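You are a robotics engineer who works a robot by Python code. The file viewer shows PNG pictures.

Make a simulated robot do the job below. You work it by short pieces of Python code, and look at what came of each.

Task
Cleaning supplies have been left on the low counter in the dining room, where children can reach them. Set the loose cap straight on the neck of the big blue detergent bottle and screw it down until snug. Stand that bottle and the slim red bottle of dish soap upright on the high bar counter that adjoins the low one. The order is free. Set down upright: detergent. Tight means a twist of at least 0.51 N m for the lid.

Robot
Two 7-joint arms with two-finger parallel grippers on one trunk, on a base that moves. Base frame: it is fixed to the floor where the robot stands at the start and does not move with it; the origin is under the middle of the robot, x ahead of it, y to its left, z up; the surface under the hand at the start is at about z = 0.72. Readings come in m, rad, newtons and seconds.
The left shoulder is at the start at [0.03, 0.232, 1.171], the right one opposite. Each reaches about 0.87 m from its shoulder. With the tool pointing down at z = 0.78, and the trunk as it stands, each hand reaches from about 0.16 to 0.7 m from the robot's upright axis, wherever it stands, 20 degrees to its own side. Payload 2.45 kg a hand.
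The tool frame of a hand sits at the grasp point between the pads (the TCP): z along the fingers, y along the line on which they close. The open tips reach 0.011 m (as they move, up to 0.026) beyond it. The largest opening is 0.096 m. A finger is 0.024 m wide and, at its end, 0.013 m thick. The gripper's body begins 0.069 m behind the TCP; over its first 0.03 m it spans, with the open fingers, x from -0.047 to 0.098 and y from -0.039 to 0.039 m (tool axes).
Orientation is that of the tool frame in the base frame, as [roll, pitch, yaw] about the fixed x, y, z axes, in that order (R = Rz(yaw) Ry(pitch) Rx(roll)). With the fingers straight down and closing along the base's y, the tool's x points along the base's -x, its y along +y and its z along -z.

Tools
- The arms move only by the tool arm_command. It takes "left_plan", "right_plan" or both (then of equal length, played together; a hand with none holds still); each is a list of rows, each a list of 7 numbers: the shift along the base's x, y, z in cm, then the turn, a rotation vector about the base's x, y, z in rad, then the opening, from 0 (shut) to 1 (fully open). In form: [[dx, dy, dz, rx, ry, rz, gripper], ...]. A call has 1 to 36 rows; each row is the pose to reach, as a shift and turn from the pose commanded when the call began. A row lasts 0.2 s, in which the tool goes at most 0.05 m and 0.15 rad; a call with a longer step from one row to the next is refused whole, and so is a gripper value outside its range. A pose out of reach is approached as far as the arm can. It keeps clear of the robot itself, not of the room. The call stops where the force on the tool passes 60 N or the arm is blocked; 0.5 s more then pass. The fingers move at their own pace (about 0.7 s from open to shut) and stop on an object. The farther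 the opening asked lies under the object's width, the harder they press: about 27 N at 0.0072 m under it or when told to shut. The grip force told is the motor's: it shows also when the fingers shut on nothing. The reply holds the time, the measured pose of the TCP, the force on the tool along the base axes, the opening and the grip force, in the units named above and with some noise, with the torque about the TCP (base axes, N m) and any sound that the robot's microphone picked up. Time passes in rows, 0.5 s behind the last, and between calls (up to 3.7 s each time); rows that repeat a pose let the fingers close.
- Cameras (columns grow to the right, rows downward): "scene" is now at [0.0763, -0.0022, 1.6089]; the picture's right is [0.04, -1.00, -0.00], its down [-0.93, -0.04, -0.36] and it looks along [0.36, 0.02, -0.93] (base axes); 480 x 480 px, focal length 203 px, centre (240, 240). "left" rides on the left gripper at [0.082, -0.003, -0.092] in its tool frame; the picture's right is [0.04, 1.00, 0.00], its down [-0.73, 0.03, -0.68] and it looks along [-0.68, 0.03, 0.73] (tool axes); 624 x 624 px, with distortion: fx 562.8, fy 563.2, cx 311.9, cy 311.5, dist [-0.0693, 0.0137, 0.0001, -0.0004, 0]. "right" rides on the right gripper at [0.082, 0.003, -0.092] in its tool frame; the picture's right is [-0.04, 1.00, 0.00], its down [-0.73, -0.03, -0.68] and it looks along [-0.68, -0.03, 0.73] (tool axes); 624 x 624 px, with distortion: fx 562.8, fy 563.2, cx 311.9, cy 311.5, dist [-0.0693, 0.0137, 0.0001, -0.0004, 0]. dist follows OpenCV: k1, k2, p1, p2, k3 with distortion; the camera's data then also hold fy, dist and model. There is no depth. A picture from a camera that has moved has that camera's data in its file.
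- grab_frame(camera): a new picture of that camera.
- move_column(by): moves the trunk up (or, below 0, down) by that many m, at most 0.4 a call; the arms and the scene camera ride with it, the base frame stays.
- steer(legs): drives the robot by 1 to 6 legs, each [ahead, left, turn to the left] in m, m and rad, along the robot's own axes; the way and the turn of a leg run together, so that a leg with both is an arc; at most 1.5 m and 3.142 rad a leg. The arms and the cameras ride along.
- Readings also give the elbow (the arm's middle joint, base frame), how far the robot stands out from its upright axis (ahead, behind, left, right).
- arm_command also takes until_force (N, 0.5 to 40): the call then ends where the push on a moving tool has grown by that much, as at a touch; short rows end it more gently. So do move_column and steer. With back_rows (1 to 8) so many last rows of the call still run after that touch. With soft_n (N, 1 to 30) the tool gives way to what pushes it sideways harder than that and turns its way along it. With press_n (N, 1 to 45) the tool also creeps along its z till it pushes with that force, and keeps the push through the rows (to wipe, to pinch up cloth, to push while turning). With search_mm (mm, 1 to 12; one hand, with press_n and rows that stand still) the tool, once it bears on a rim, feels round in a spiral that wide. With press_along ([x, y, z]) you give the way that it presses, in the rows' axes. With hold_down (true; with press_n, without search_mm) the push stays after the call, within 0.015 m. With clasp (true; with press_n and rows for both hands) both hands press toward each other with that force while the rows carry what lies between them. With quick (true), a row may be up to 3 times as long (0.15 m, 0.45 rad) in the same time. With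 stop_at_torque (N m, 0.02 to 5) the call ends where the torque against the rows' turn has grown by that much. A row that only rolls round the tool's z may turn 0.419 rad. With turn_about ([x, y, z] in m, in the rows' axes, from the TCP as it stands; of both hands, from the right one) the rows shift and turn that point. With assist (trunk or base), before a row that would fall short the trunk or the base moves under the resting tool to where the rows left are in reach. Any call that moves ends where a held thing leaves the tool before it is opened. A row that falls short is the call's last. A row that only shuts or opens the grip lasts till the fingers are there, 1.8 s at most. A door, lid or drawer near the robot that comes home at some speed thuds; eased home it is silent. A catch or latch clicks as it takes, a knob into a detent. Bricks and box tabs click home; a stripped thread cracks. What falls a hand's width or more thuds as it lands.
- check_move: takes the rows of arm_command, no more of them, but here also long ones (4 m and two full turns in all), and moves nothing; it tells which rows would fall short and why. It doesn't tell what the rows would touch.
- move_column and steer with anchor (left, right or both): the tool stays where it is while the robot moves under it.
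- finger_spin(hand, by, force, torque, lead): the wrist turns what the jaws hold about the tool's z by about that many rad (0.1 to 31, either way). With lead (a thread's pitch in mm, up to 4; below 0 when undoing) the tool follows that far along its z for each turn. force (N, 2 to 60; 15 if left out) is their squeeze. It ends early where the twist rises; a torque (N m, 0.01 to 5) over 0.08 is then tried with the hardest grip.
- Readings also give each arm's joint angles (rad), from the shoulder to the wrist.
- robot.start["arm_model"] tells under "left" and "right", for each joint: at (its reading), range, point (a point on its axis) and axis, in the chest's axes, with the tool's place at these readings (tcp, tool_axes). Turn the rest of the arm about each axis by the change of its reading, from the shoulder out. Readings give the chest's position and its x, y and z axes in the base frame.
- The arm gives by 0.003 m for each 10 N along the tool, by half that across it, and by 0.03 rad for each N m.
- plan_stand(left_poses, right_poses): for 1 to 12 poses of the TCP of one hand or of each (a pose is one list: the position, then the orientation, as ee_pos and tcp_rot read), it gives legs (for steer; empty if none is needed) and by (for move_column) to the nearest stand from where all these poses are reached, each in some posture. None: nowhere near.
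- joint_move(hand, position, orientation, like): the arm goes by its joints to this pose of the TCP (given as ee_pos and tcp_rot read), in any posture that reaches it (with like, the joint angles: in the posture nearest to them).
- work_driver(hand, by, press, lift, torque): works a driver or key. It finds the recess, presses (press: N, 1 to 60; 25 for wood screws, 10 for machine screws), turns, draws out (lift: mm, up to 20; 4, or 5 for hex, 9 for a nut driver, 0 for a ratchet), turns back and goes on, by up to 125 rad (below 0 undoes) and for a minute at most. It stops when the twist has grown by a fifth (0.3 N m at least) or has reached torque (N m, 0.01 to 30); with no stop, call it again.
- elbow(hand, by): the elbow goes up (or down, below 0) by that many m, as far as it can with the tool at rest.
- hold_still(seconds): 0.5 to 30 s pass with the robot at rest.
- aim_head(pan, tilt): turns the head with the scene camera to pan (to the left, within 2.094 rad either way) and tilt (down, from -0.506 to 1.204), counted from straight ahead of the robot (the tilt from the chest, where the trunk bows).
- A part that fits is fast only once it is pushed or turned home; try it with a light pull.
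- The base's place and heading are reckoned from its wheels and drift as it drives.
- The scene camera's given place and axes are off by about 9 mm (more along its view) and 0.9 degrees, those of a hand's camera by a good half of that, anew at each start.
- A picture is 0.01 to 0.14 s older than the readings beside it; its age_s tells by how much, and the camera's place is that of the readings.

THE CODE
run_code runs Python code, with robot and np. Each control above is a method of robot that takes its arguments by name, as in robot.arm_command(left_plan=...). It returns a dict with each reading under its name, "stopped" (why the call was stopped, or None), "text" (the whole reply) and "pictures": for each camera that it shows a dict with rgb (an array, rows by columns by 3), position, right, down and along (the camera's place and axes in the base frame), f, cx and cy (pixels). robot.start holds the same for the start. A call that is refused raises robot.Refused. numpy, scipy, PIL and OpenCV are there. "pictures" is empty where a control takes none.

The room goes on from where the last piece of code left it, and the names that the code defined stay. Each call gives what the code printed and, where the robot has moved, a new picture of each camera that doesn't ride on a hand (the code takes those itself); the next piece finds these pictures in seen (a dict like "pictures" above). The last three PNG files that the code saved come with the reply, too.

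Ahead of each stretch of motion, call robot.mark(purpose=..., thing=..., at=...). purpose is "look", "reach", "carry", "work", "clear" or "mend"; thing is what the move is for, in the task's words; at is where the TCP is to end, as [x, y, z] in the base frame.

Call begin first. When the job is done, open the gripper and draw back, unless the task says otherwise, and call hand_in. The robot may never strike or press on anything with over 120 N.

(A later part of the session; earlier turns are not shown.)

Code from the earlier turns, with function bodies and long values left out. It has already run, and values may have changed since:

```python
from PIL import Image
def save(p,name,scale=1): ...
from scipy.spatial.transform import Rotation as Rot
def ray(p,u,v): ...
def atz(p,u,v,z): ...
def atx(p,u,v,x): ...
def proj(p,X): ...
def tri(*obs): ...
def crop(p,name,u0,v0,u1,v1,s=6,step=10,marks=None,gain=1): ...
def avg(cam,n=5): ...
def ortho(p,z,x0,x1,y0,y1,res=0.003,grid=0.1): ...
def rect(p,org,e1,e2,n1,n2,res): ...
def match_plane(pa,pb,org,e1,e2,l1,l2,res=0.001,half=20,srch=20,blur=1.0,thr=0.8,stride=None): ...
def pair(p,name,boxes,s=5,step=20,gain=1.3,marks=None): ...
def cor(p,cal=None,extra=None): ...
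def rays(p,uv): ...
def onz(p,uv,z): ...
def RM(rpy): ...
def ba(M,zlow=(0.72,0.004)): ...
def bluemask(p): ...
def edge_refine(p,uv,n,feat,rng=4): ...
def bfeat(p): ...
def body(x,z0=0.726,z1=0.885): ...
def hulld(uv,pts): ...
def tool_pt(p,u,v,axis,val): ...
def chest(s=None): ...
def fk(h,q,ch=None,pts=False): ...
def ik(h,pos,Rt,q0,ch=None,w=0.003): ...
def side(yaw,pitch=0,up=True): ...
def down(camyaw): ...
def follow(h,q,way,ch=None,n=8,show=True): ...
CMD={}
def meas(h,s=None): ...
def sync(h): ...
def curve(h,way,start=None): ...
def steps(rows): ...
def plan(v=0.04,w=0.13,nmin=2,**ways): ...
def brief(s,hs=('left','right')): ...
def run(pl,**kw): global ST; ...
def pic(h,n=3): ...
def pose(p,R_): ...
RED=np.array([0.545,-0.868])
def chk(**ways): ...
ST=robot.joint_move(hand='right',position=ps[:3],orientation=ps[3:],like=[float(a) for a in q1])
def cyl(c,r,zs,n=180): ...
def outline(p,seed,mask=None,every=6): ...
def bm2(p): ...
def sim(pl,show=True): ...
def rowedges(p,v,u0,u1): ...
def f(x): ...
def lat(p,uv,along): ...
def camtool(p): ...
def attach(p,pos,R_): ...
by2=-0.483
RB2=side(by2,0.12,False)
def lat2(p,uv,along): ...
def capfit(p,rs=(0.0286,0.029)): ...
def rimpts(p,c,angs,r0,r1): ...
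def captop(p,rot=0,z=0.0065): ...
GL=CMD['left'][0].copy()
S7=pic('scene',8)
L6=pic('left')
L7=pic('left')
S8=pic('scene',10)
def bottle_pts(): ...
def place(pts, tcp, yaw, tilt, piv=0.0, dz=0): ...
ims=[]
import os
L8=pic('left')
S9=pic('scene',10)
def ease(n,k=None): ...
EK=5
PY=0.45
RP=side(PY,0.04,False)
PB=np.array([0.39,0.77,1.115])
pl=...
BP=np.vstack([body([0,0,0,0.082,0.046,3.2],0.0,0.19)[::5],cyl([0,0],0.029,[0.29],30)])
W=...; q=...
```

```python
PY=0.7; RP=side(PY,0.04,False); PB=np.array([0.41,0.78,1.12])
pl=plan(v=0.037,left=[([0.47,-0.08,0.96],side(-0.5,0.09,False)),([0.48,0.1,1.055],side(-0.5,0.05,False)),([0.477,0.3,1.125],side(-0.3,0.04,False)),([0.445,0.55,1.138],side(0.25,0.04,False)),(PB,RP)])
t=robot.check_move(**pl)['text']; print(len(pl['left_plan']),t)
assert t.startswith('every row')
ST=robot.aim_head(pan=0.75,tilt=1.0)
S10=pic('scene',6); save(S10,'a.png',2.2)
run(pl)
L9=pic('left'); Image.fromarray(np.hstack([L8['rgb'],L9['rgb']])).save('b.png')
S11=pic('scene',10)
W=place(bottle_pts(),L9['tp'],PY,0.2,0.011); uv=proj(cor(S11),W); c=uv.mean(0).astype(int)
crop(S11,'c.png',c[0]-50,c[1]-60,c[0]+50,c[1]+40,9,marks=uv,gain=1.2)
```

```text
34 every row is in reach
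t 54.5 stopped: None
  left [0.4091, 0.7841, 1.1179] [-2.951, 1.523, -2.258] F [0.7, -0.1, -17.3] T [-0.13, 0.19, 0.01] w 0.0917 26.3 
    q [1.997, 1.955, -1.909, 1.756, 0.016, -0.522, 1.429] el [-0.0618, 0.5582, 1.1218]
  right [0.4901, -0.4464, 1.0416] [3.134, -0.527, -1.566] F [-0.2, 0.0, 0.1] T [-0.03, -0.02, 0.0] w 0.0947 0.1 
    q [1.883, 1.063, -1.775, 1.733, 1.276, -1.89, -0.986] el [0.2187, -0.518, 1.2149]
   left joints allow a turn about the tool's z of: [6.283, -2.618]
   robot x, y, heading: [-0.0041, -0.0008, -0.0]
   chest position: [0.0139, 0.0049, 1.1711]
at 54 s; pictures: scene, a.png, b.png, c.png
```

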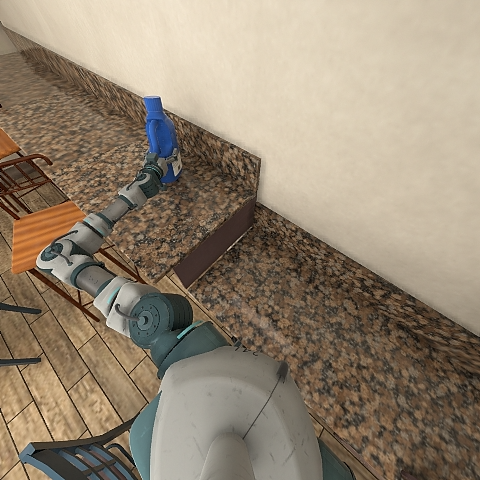

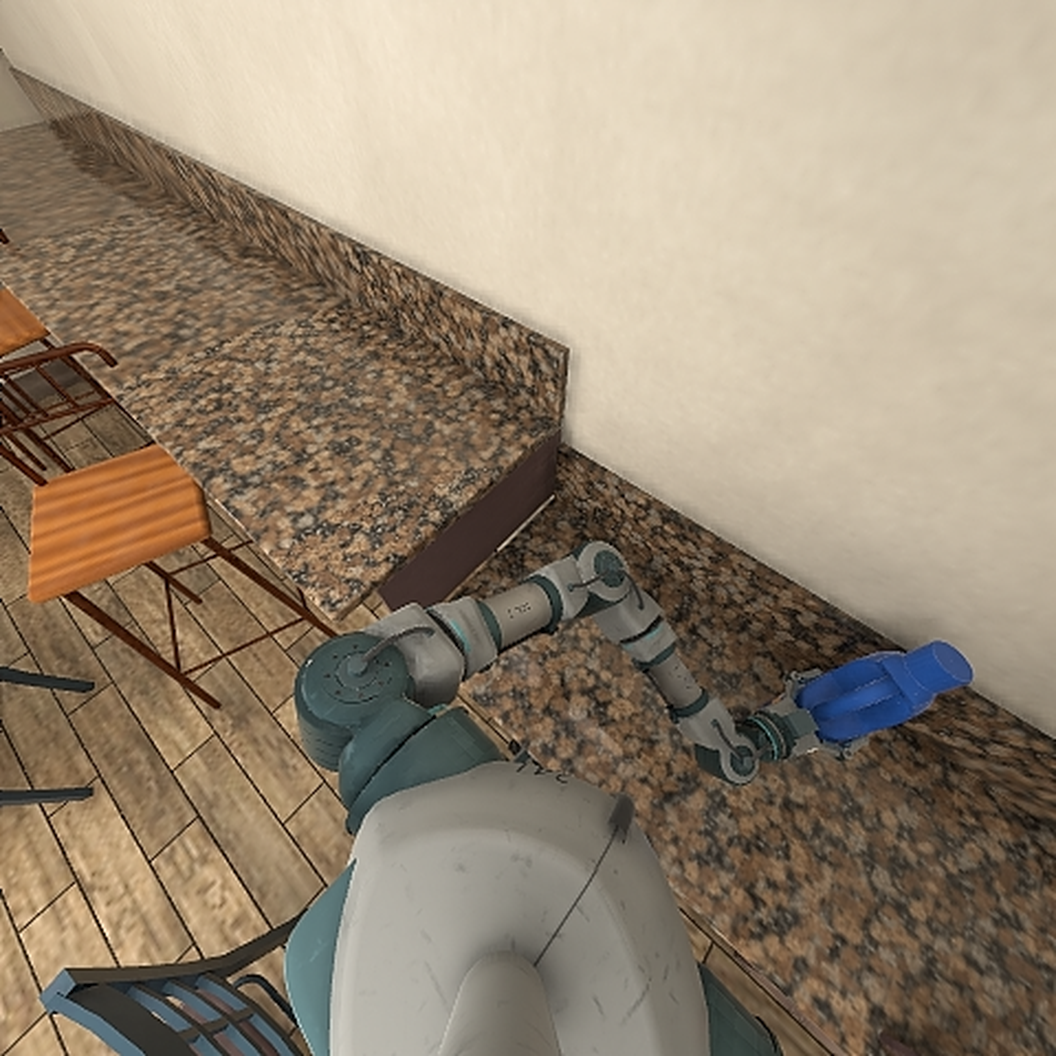

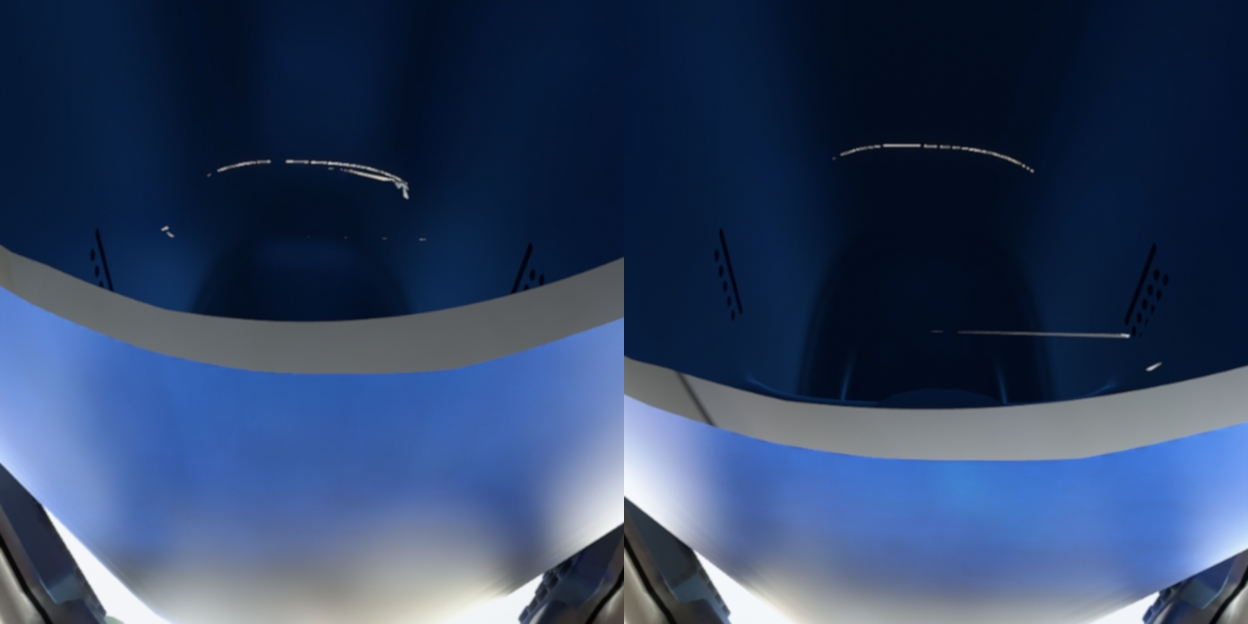

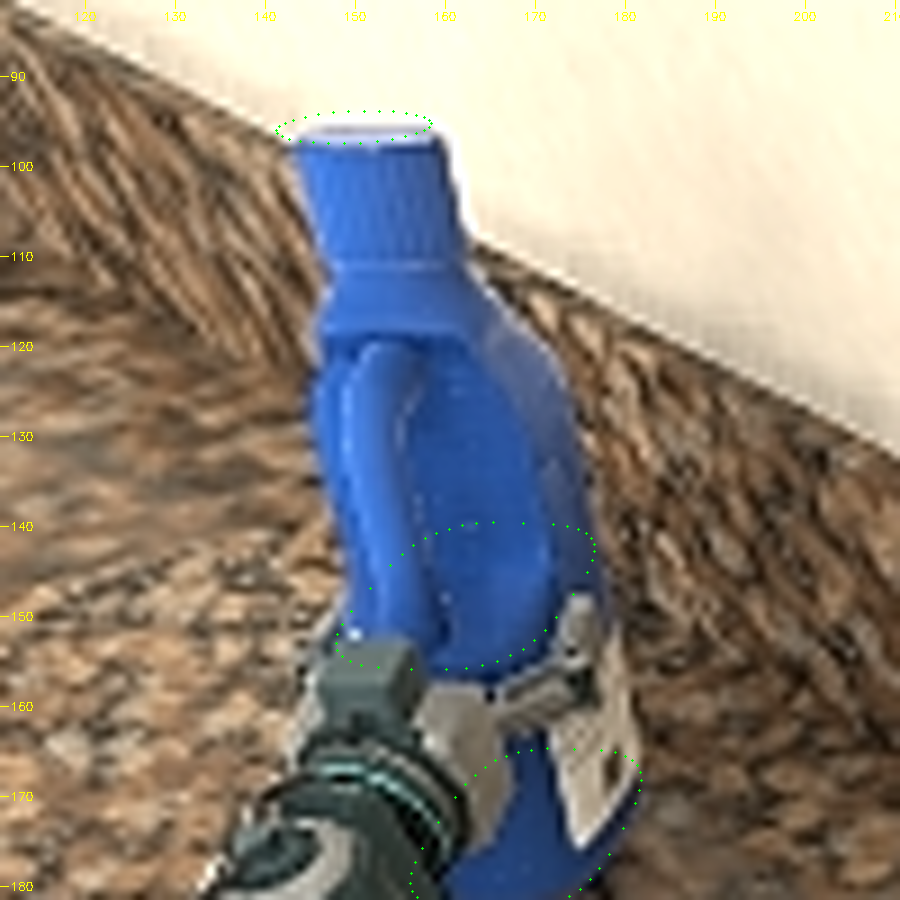

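```python
ims=[]
for tl,dz in((0.23,-0.003),(0.27,-0.003),(0.31,-0.003)):
    W=place(bottle_pts(),L9['tp']+[0.002,-0.003,0],PY,tl,0.011,dz); print(tl,W[:,2].min())
    crop(S11,'/tmp/t.png',135,88,190,195,8,marks=proj(cor(S11),W),gain=1.1); ims.append(np.array(Image.open('/tmp/t.png')))
os.remove('/tmp/t.png'); Image.fromarray(np.hstack(ims)).save('a.png')
print(Rot.from_matrix(L9['tR']@CMD['left'][1].T).as_rotvec(),L9['tp']-CMD['left'][0])
```

```text
0.23 0.9913491300738955
0.27 0.9887646665511757
0.31 0.9863819926545381
[-0.0114 -0.0005 -0.0068] [-0.0009  0.0041 -0.0021]
at 54 s; pictures: a.png
```

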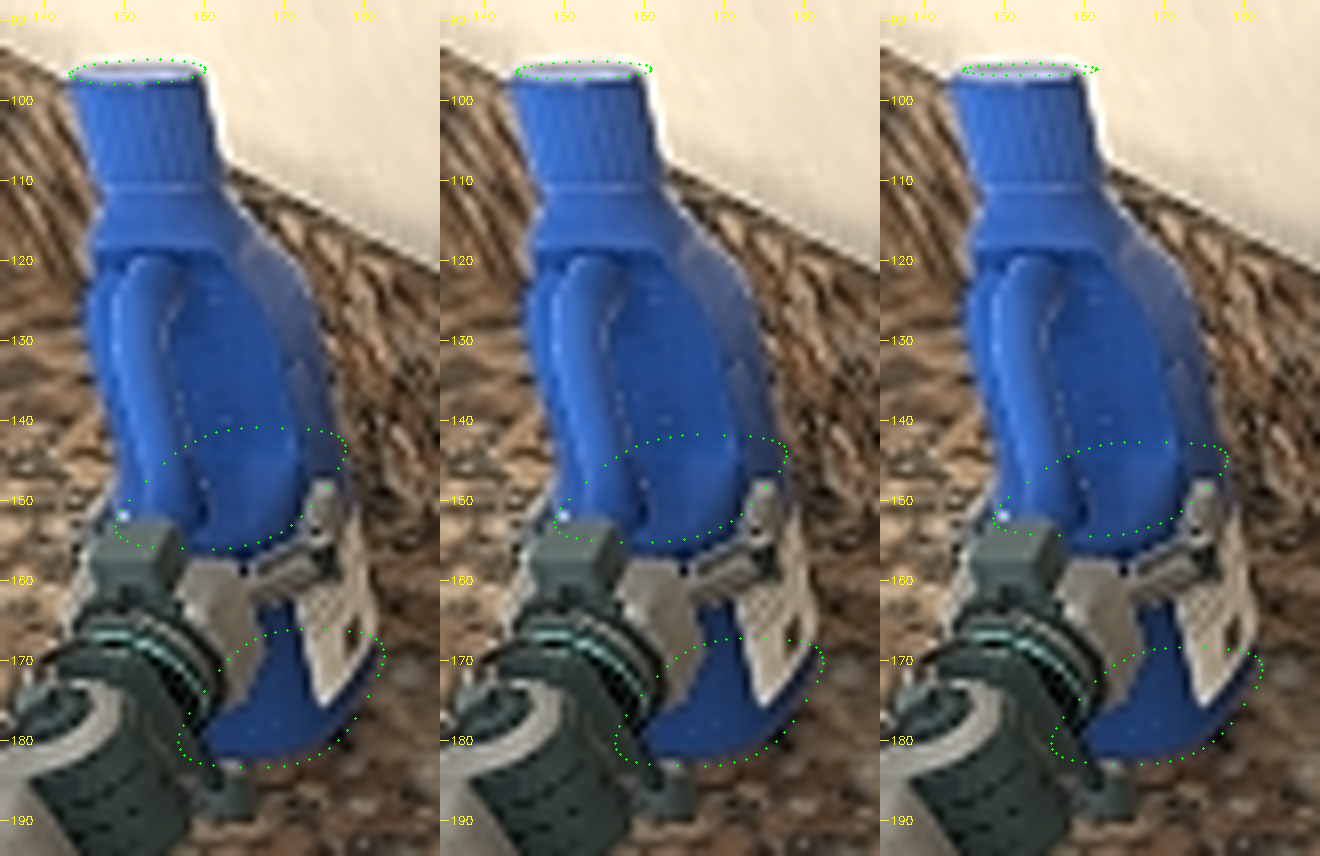

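```python
pd=np.array([np.cos(PY),np.sin(PY),0]); pn=np.array([-pd[1],pd[0],0])
rows=[[0,0,z,0,0,0,0] for z in(-0.3,-0.8,-1.3,-1.8,-2.3,-2.7)]
arc=lambda t:np.array([-0.09*np.cos(t)+0.107*np.sin(t),0.09*np.sin(t)+0.107*np.cos(t)])
for t in(0.23,0.195,0.16,0.125,0.095,0.07,0.05,0.03,0.015,0.0):
    d=(arc(t)-arc(0.26))*100; rows.append(list(pd*d[0]+[0,0,-2.8+d[1]])+list(pn*0.05*(0.26-t)/0.26)+[0])
for k in range(10):
    e=list(rows[-1]); e[2]-=0.13; rows.append(e)
run({'left_plan':[[float(a) for a in r_] for r_ in rows]},until_force=11)
L10=pic('left'); Image.fromarray(np.hstack([L6['rgb'],L10['rgb']])).save('b.png')
S12=pic('scene',10)
W=place(bottle_pts(),L10['tp']+[0.001,-0.002,0],PY,0.0,0.011); uv=proj(cor(S12),W)
crop(S12,'a.png',115,95,200,215,8,marks=uv,gain=1.1)
```

```text
resync left
t 57.7 stopped: stopped in row 14 (left hand): the force on the tool changed by as much as was asked; the commanded pose now lies on the row's line, as far along as the tool got
  left [0.3931, 0.7667, 1.081] [-3.116, 1.492, -2.42] F [-1.8, -1.4, -10.5] T [-0.06, -0.05, -0.02] w 0.0917 26.4 
    q [2.047, 2.018, -2.019, 1.819, -0.065, -0.543, 1.471] el [-0.0779, 0.5526, 1.1092]
  right [0.4895, -0.4475, 1.0412] [3.134, -0.527, -1.566] F [0.2, -1.3, 0.3] T [-0.01, 0.0, 0.03] w 0.0947 0.1 
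    q [1.881, 1.058, -1.777, 1.731, 1.276, -1.89, -0.983] el [0.2195, -0.5163, 1.2163]
   left joints allow a turn about the tool's z of: [6.283, -2.618]
   robot x, y, heading: [-0.0041, -0.0008, -0.0]
   chest position: [0.0128, 0.0034, 1.1706]
   stopped in row 14 (left hand): the force on the tool changed by as much as was asked; the commanded pose now lies on the row's line, as far along as the tool got
at 58 s; pictures: scene, b.png, a.png
```

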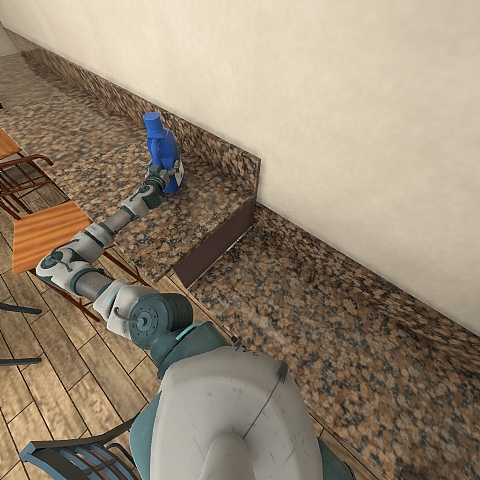

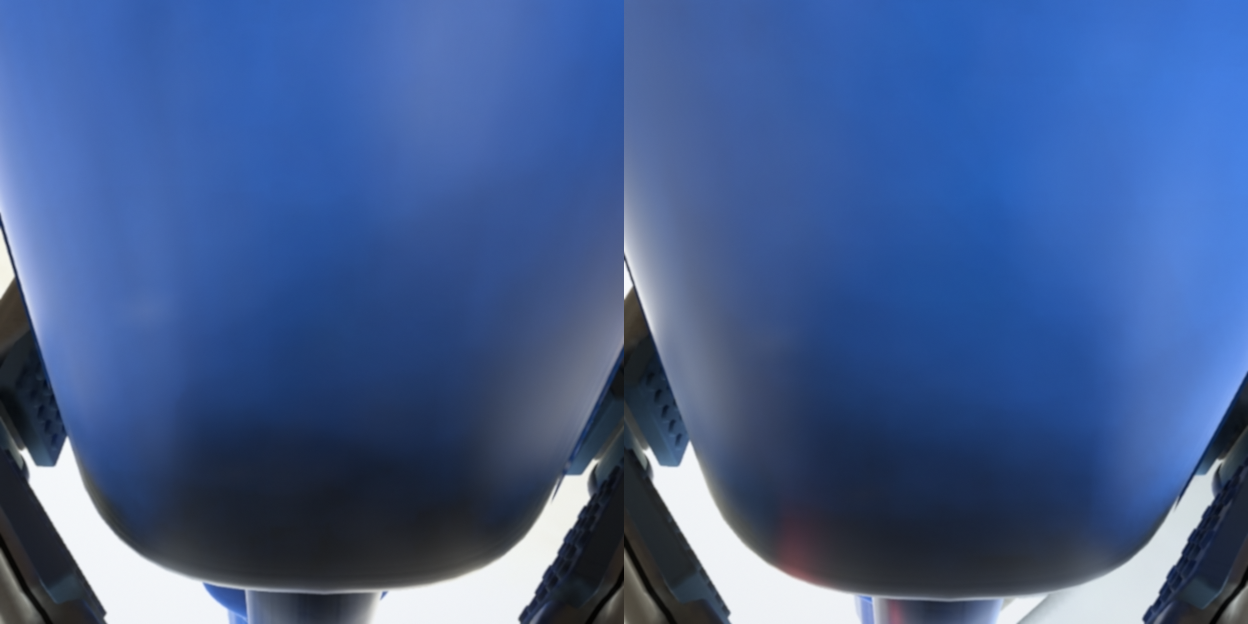

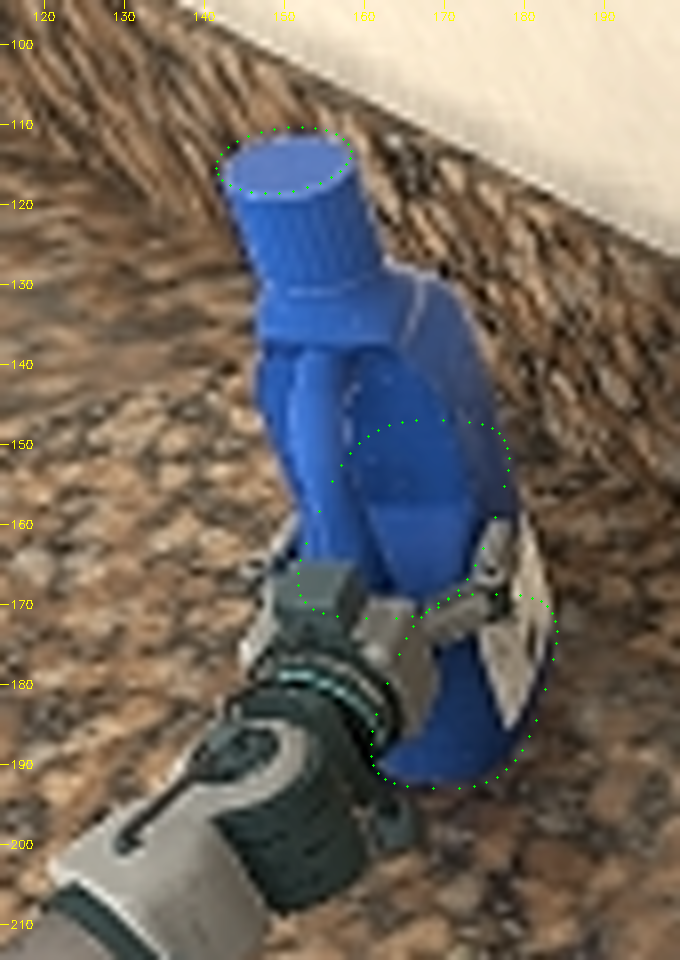

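```python
run({'left_plan':[[0,0,-0.1,0,0,0,0],[0,0,-0.2,0,0,0,0]]})
```

```text
t 58.3 stopped: None
  left [0.3931, 0.767, 1.081] [-3.116, 1.492, -2.422] F [-1.1, 0.2, -5.0] T [-0.14, 0.17, -0.17] w 0.0917 26.3 
    q [2.047, 2.018, -2.021, 1.815, -0.065, -0.538, 1.473] el [-0.0779, 0.5526, 1.1092]
  right [0.4892, -0.448, 1.0414] [3.136, -0.525, -1.566] F [-0.1, -0.3, -0.4] T [-0.01, 0.01, 0.02] w 0.0947 0.1 
    q [1.883, 1.058, -1.777, 1.733, 1.276, -1.89, -0.983] el [0.2179, -0.5173, 1.2183]
   left joints allow a turn about the tool's z of: [6.283, -2.618]
   robot x, y, heading: [-0.0041, -0.0008, -0.0]
   chest position: [0.0125, 0.003, 1.1708]
at 58 s; pictures: scene
```

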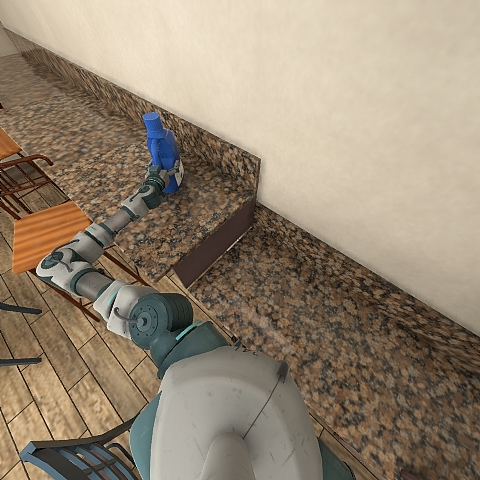

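```python
robot.mark(purpose='clear',thing='big blue detergent bottle',at=[0.27,0.68,1.16])
rows=[[0,0,-0.17,0,0,0,0],[0,0,-0.17,0,0,0,1.0]]
run({'left_plan':rows})
F=np.array(ST['left_contact_force'])
if ST['left_width']>0.0945 and np.linalg.norm(F)<3:
    run({'left_plan':[[float(-pd[0]*d),float(-pd[1]*d),0.08*d,0,0,0,1.0] for d in(0.25,0.65,1.1,1.6,2.1,2.6,3.1,3.6)]},until_force=3.5)
L11=pic('left'); save(L11,'a.png',1.2)
```

```text
t 60.2 stopped: None
  left [0.3924, 0.7649, 1.0757] [-3.113, 1.489, -2.422] F [0.5, -0.2, -0.7] T [-0.04, -0.01, -0.01] w 0.0964 0.1 
    q [2.051, 2.016, -2.035, 1.817, -0.075, -0.541, 1.484] el [-0.0774, 0.5519, 1.1057]
  right [0.4897, -0.4467, 1.042] [3.136, -0.525, -1.566] F [-0.2, -0.8, 0.1] T [0.0, -0.02, 0.0] w 0.0947 0.0 
    q [1.881, 1.056, -1.777, 1.731, 1.276, -1.892, -0.981] el [0.2201, -0.5111, 1.2159]
   left joints allow a turn about the tool's z of: [6.283, -2.618]
   robot x, y, heading: [-0.0041, -0.0008, -0.0]
   chest position: [0.0129, 0.0016, 1.1716]
t 62.2 stopped: None
  left [0.3644, 0.7415, 1.0776] [-3.12, 1.489, -2.426] F [0.5, 0.0, -0.1] T [0.01, -0.04, 0.02] w 0.0964 0.0 
    q [2.002, 2.112, -1.981, 1.95, -0.059, -0.576, 1.447] el [-0.1083, 0.5394, 1.1026]
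  right [0.4896, -0.4468, 1.0421] [3.136, -0.525, -1.566] F [0.7, -0.1, 0.3] T [0.01, 0.03, -0.02] w 0.0947 0.1 
    q [1.881, 1.056, -1.777, 1.731, 1.276, -1.892, -0.981] el [0.2201, -0.5111, 1.2159]
   left joints allow a turn about the tool's z of: [6.283, -2.793]
   robot x, y, heading: [-0.0041, -0.0008, -0.0]
   chest position: [0.0127, 0.0014, 1.1716]
at 62 s; pictures: scene, a.png
```

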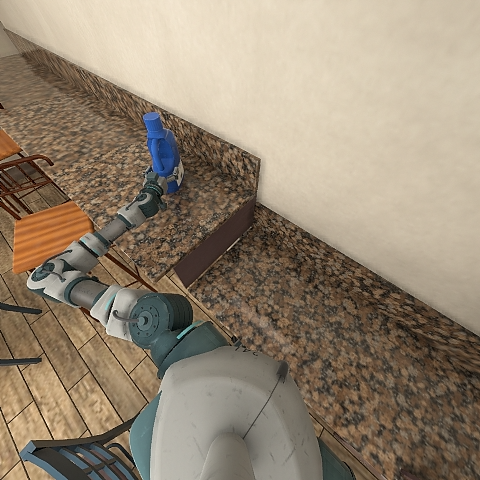

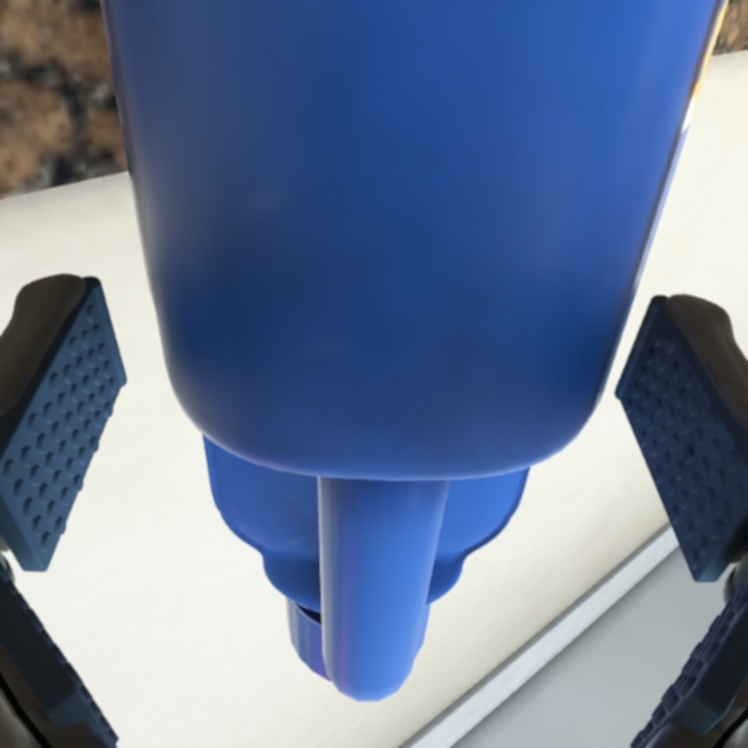

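```python
EK=3
p0,R0=CMD['left']
pl=plan(left=[(p0-0.05*pd+[0,0,0.015],side(PY,0.14,False)),([0.22,0.69,1.14],side(1.0,0.35,False))],
        right=[([0.52,-0.48,0.89],side(-1.42,0.2,True))])
t=robot.check_move(**pl)['text']; print(t); assert t.startswith('every row')
robot.mark(purpose='reach',thing='slim red bottle of dish soap',at=[0.545,-0.868,0.83])
run(pl)
print(ST['stands out'])
S13=pic('scene',6); save(S13,'a.png',2.2)
```

```text
every row is in reach
t 65.0 stopped: None
  left [0.2187, 0.6895, 1.1395] [3.137, 1.22, -2.149] F [-0.6, 1.4, 0.4] T [0.03, -0.01, 0.02] w 0.0964 0.1 
    q [1.597, 2.402, -1.421, 2.363, 0.572, -1.042, 1.248] el [-0.2019, 0.4859, 1.1843]
  right [0.5195, -0.479, 0.892] [3.061, -1.375, -1.338] F [-0.4, -0.9, -0.6] T [-0.01, -0.01, -0.06] w 0.0947 0.1 
    q [1.545, 0.726, -2.208, 1.534, 0.583, -1.937, -0.709] el [0.3022, -0.4435, 1.1342]
   left joints allow a turn about the tool's z of: [5.061, -2.618]
   right joints allow a turn about the tool's z of: [3.84, -2.443]
   robot x, y, heading: [-0.0041, -0.0008, -0.0]
   chest position: [0.0125, 0.0006, 1.1735]
[0.582, 0.277, 0.735, 0.523]
at 65 s; pictures: scene, a.png
```

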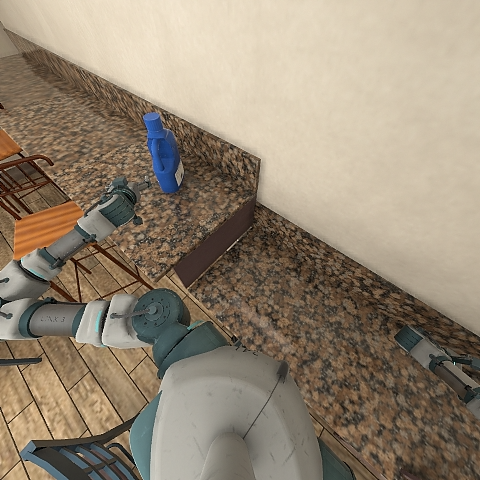

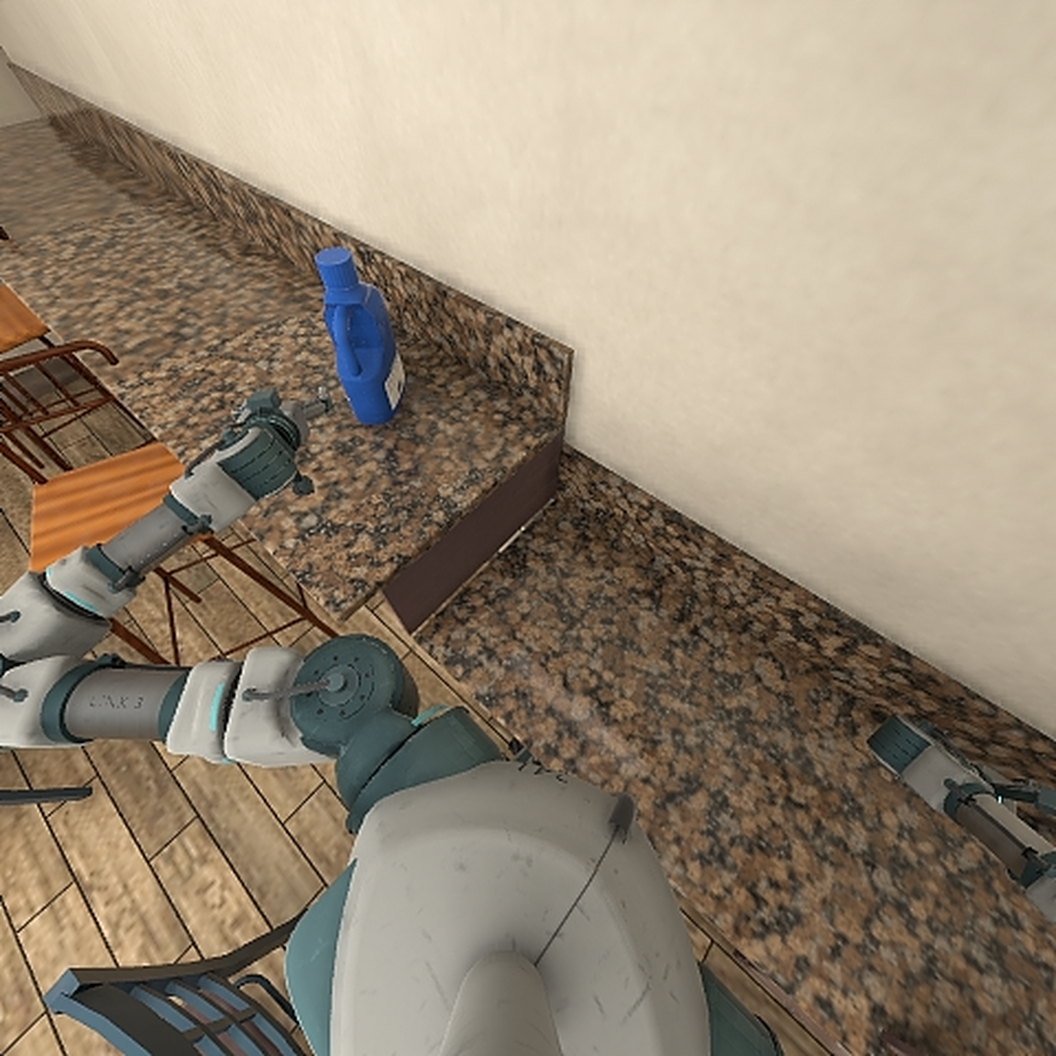

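```python
R11=pic('right'); q=cor(R11)
crop(R11,'a.png',0,0,624,624,1.6,40,marks=proj(q,cyl(RED,0.04,[0.723],40)))
```

```text
at 65 s; pictures: a.png
```

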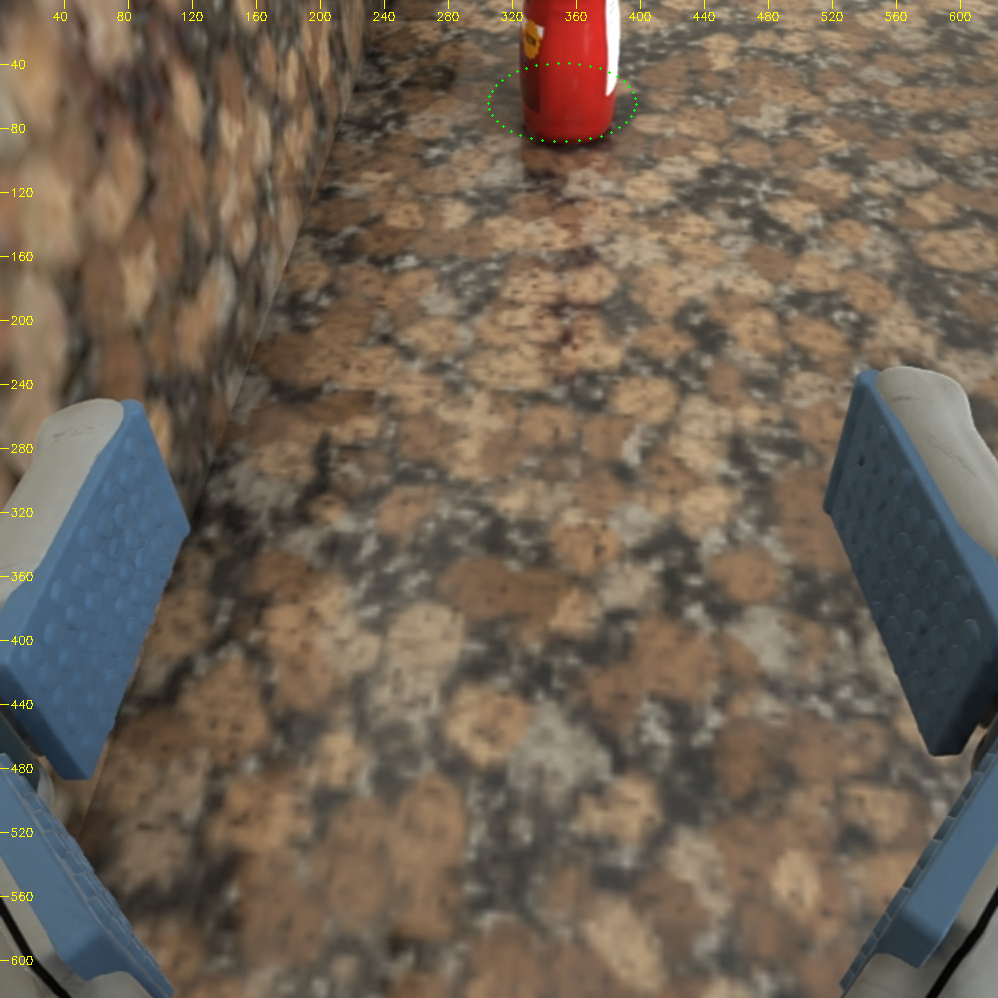

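```python
ST=robot.steer(legs=[[0.0,-0.25,0.0]]); brief(ST)
for h in('left','right'): sync(h)
R12=pic('right'); q=cor(R12)
crop(R12,'a.png',0,0,624,624,1.6,40,marks=proj(q,cyl(RED,0.04,[0.723],40)))
```

```text
t 71.1 stopped: stopped in leg 1: the robot was blocked (the scanner: something stands in the base's way); the commanded pose is now the measured one
  left [0.2194, 0.4634, 1.1395] [3.14, 1.217, -2.149] F [-0.1, -0.1, -0.4] T [0.03, -0.01, 0.01] w 0.0964 0.0 
    q [1.595, 2.4, -1.417, 2.363, 0.578, -1.045, 1.246] el [-0.1997, 0.2619, 1.181]
  right [0.5163, -0.7076, 0.8914] [3.06, -1.376, -1.34] F [-0.1, 0.3, 0.1] T [0.05, 0.01, 0.02] w 0.0947 0.0 
    q [1.545, 0.726, -2.208, 1.534, 0.583, -1.939, -0.709] el [0.2972, -0.6681, 1.133]
   robot x, y, heading: [-0.0019, -0.2269, -0.002]
   chest position: [0.0111, -0.2251, 1.1712]
   stops so far: 1
   stopped in leg 1: the robot was blocked (the scanner: something stands in the base's way); the commanded pose is now the measured one
at 71 s; pictures: scene, a.png
```

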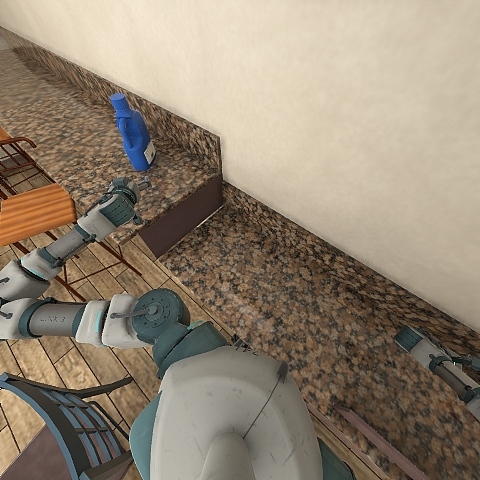

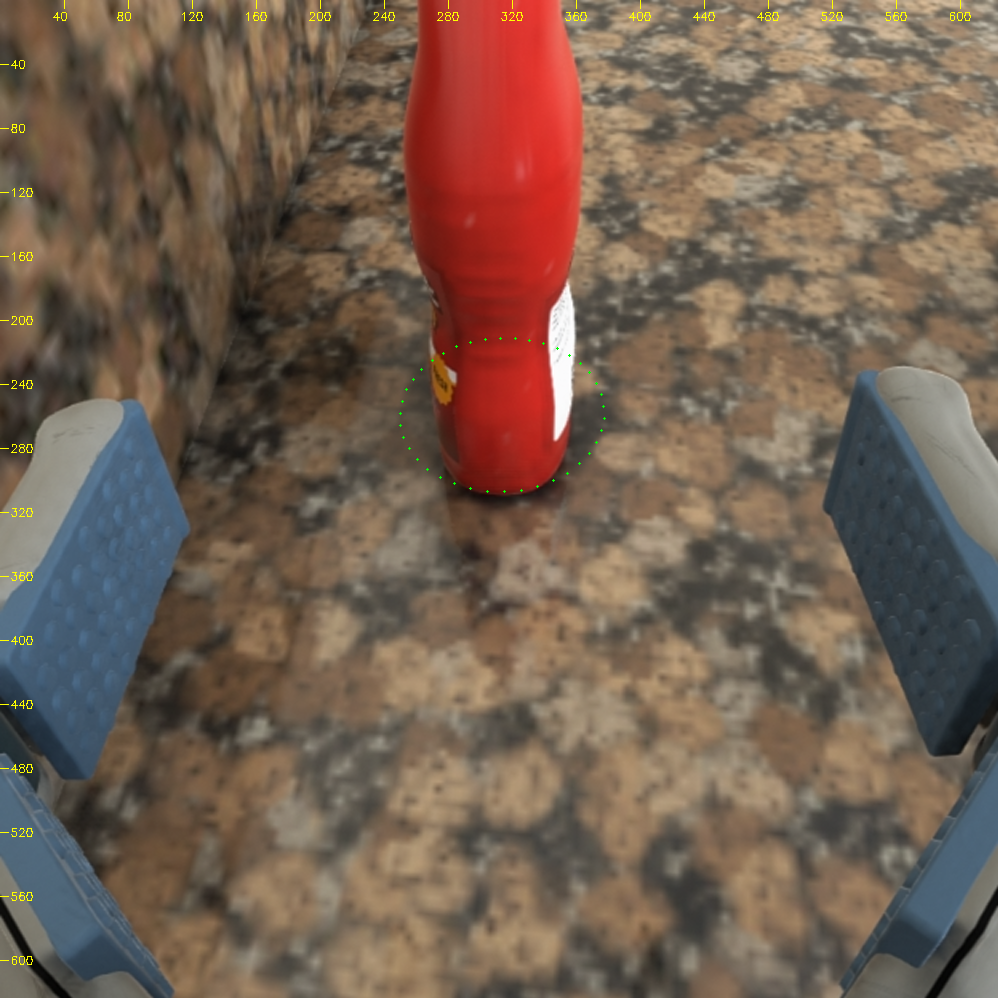

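```python
q=attach(R12,R12['tp'],R12['tR']); print(q['position']-cor(R12)['position'])
rd=np.array([np.cos(-1.44),np.sin(-1.44),0]); C=np.r_[RED,0]
def onpl(p,uv,along=0):
    o,d=ray(p,*uv); return o+d*(along-(o-C)@rd)/(d@rd)
for a,b in[((262,5),(349,2)),((259,50),(359,46)),((253,95),(364,90)),((255,130),(363,125)),((263,165),(358,160)),((269,195),(358,190)),((270,225),(359,220)),((275,265),(356,260))]:
    A,B=onpl(q,a),onpl(q,b); print((A+B)/2,np.linalg.norm(A-B).round(4))
print('near end',atz(q,316,309,0.724),'label corners',atz(q,347,275,0.742),atz(q,284,278,0.742))
for yw,pt,z in[(-1.44,0.2,0.835),(-1.44,0.25,0.835),(-1.44,0.3,0.835),(-1.44,0.25,0.815)]:
    print(yw,pt,z,chk(right=[([0.536,-0.79,z+0.012],side(yw,pt,True)),([0.546,-0.868,z],side(yw,pt,True))]))
crop(R12,'a.png',220,0,400,330,3,20)
```

```text
[-0.0011  0.0002  0.0011]
[ 0.5418 -0.8684  0.8809] 0.0358
[ 0.5411 -0.8685  0.8614] 0.0438
[ 0.5421 -0.8684  0.8395] 0.052
[ 0.5425 -0.8683  0.8201] 0.0535
[ 0.5425 -0.8683  0.7983] 0.0499
[ 0.5415 -0.8685  0.7774] 0.0494
[ 0.5416 -0.8684  0.7541] 0.0523
[ 0.5419 -0.8684  0.7185] 0.0518
near end [ 0.5359 -0.8281  0.724 ] label corners [ 0.5193 -0.841   0.742 ] [ 0.5547 -0.8347  0.742 ]
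-1.44 0.2 0.835 every row is in reach
-1.44 0.25 0.835 every row is in reach
-1.44 0.3 0.835 every row is in reach
-1.44 0.25 0.815 every row is in reach
at 71 s; pictures: scene, a.png
```

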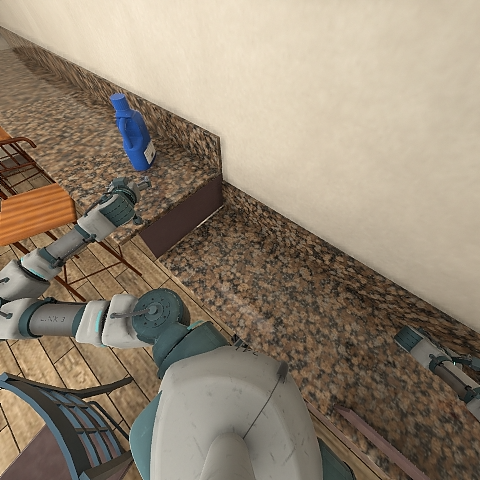

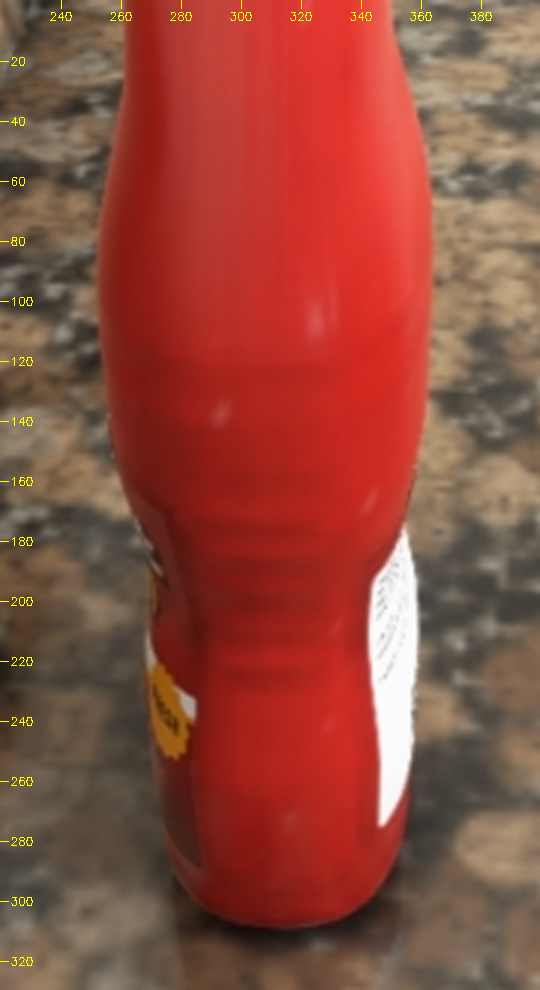

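```python
RR=side(-1.43,0.2,True); GR=np.array([0.5417,-0.867,0.828])
robot.mark(purpose='reach',thing='slim red bottle of dish soap',at=[float(a) for a in GR])
run(plan(v=0.03,right=[([0.531,-0.79,0.842],RR,0.95),(GR,RR,0.82)]))
R13=pic('right'); crop(R13,'a.png',0,0,624,624,1.5,40)
```

```text
t 73.8 stopped: None
  left [0.2182, 0.4621, 1.1403] [3.137, 1.216, -2.15] F [-0.6, 0.1, -0.2] T [-0.02, 0.01, 0.01] w 0.0964 0.1 
    q [1.595, 2.4, -1.417, 2.363, 0.578, -1.045, 1.246] el [-0.1997, 0.2619, 1.181]
  right [0.5417, -0.8674, 0.8288] [3.136, -1.374, -1.42] F [0.1, 0.0, 0.3] T [-0.04, 0.03, -0.01] w 0.0794 0.0 
    q [1.346, 0.777, -2.169, 1.023, 0.456, -1.466, -0.803] el [0.2759, -0.6843, 1.0827]
   right joints allow a turn about the tool's z of: [4.189, -2.269]
   robot x, y, heading: [-0.0019, -0.2269, -0.002]
   chest position: [0.0114, -0.2257, 1.1717]
   stops so far: 1
at 74 s; pictures: scene, a.png
```

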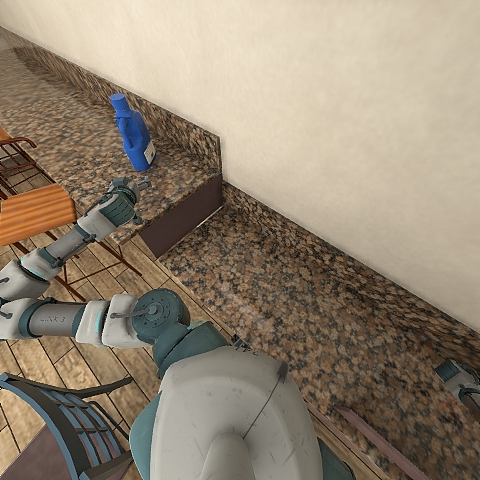

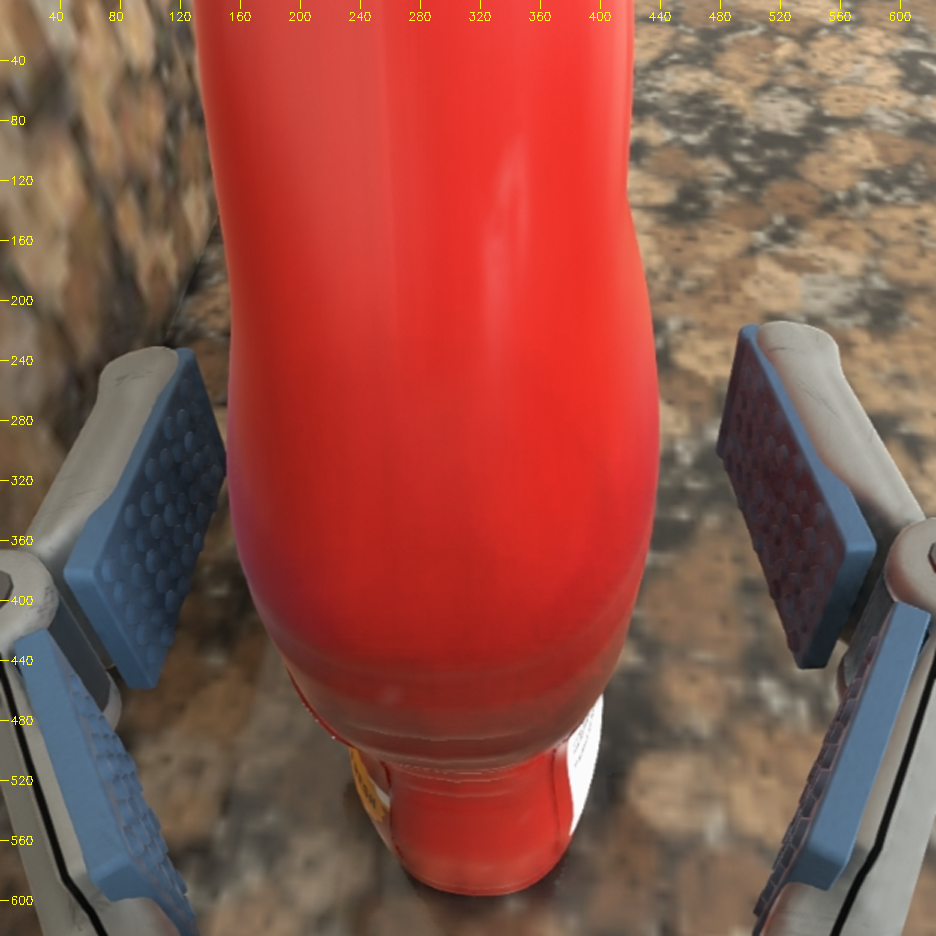

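```python
d=-RR[:,1]*0.28
run({'right_plan':[[float(d[0]*k),float(d[1]*k),0,0,0,0,g] for k,g in((0.6,0.73),(1,0.64),(1,0.57),(1,0.4))]})
R14=pic('right'); crop(R14,'a.png',0,0,624,624,1.2,40)
pl=plan(right=[(CMD['right'][0]+[-0.003,0.006,0.05],RR),([0.50,-0.76,1.03],side(-1.05,0.2,True)),([0.52,-0.52,1.10],side(-0.1,0.2,True)),([0.48,-0.25,1.135],side(0.8,0.2,True)),([0.42,-0.02,1.14],side(1.2,0.2,True))])
print(len(pl['right_plan']),robot.check_move(**pl)['text']); sim(pl)
for tg,yw in(([0.40,0.58,1.08],1.3),([0.42,0.60,1.08],1.4)):
    print(robot.plan_stand(right_poses=[pose(tg,side(yw,0.2,True))])['text'])
```

```text
t 75.3 stopped: None
  left [0.2179, 0.4623, 1.1402] [3.14, 1.216, -2.148] F [-0.2, 0.5, 0.2] T [0.0, 0.0, -0.02] w 0.0964 0.1 
    q [1.595, 2.4, -1.417, 2.363, 0.578, -1.045, 1.246] el [-0.1997, 0.2619, 1.181]
  right [0.5448, -0.867, 0.8287] [-3.127, -1.373, -1.441] F [-1.9, -0.2, 1.5] T [0.03, -0.01, 0.02] w 0.049 26.8 
    q [1.342, 0.768, -2.164, 1.005, 0.461, -1.457, -0.808] el [0.2784, -0.6794, 1.0848]
   left_mean force: [-0.56, 0.17, 0.07]
   right_mean force: [-1.09, -0.29, 1.21]
   right joints allow a turn about the tool's z of: [4.189, -2.269]
   robot x, y, heading: [-0.0019, -0.2269, -0.002]
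   chest position: [0.0111, -0.2255, 1.1717]
   stops so far: 1
33 every row is in reach
0 1.003 [0.215 0.467 1.139] [ 1.6   2.4  -1.42  2.36  0.58 -1.04  1.25] [ 0.544 -0.866  0.84 ] [ 1.36  0.78 -2.16  1.01  0.47 -1.46 -0.83]
2 1.023 [0.215 0.467 1.139] [ 1.6   2.4  -1.42  2.36  0.58 -1.04  1.25] [ 0.539 -0.856  0.897] [ 1.5   0.88 -2.17  1.24  0.44 -1.57 -0.88]
4 1.017 [0.215 0.467 1.139] [ 1.6   2.4  -1.42  2.36  0.58 -1.04  1.25] [ 0.52  -0.823  0.964] [ 1.69  1.05 -2.19  1.61  0.34 -1.69 -0.97]
6 0.961 [0.215 0.467 1.139] [ 1.6   2.4  -1.42  2.36  0.58 -1.04  1.25] [ 0.502 -0.777  1.018] [ 1.84  1.19 -2.2   1.93  0.23 -1.73 -1.1 ]
8 0.922 [0.215 0.467 1.139] [ 1.6   2.4  -1.42  2.36  0.58 -1.04  1.25] [ 0.501 -0.731  1.045] [ 1.91  1.23 -2.2   2.1   0.17 -1.7  -1.18]
10 0.891 [0.215 0.467 1.139] [ 1.6   2.4  -1.42  2.36  0.58 -1.04  1.25] [ 0.506 -0.681  1.064] [ 1.96  1.25 -2.19  2.22  0.13 -1.62 -1.25]
12 0.867 [0.215 0.467 1.139] [ 1.6   2.4  -1.42  2.36  0.58 -1.04  1.25] [ 0.513 -0.627  1.079] [ 1.99  1.26 -2.18  2.31  0.1  -1.49 -1.31]
14 0.848 [0.215 0.467 1.139] [ 1.6   2.4  -1.42  2.36  0.58 -1.04  1.25] [ 0.518 -0.57   1.091] [ 2.02  1.24 -2.17  2.37  0.09 -1.34 -1.36]
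16 0.832 [0.215 0.467 1.139] [ 1.6   2.4  -1.42  2.36  0.58 -1.04  1.25] [ 0.52  -0.512  1.101] [ 2.04  1.21 -2.16  2.4   0.08 -1.19 -1.39]
18 0.816 [0.215 0.467 1.139] [ 1.6   2.4  -1.42  2.36  0.58 -1.04  1.25] [ 0.516 -0.452  1.112] [ 2.05  1.17 -2.14  2.42  0.09 -1.02 -1.42]
20 0.792 [0.215 0.467 1.139] [ 1.6   2.4  -1.42  2.36  0.58 -1.04  1.25] [ 0.507 -0.389  1.122] [ 2.06  1.1  -2.11  2.41  0.09 -0.85 -1.42]
22 0.741 [0.215 0.467 1.139] [ 1.6   2.4  -1.42  2.36  0.58 -1.04  1.25] [ 0.494 -0.324  1.13 ] [ 2.05  1.   -2.07  2.39  0.08 -0.7  -1.41]
24 0.679 [0.215 0.467 1.139] [ 1.6   2.4  -1.42  2.36  0.58 -1.04  1.25] [ 0.482 -0.258  1.135] [ 2.02  0.86 -2.01  2.34  0.06 -0.61 -1.38]
26 0.616 [0.215 0.467 1.139] [ 1.6   2.4  -1.42  2.36  0.58 -1.04  1.25] [ 0.468 -0.192  1.137] [ 1.98  0.71 -1.95  2.27  0.05 -0.55 -1.35]
28 0.552 [0.215 0.467 1.139] [ 1.6   2.4  -1.42  2.36  0.58 -1.04  1.25] [ 0.45  -0.124  1.139] [ 1.95  0.54 -1.9   2.18  0.05 -0.52 -1.34]
30 0.487 [0.215 0.467 1.139] [ 1.6   2.4  -1.42  2.36  0.58 -1.04  1.25] [ 0.431 -0.055  1.14 ] [ 1.93  0.36 -1.86  2.08  0.05 -0.49 -1.32]
32 0.454 [0.215 0.467 1.139] [ 1.6   2.4  -1.42  2.36  0.58 -1.04  1.25] [ 0.42 -0.02  1.14] [ 1.92  0.26 -1.84  2.02  0.06 -0.48 -1.32]
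legs: [[0.0, 0.45, 0.0]]
by: 0.0
legs: [[0.0, 0.525, 0.0]]
by: 0.0
at 75 s; pictures: scene, a.png
```

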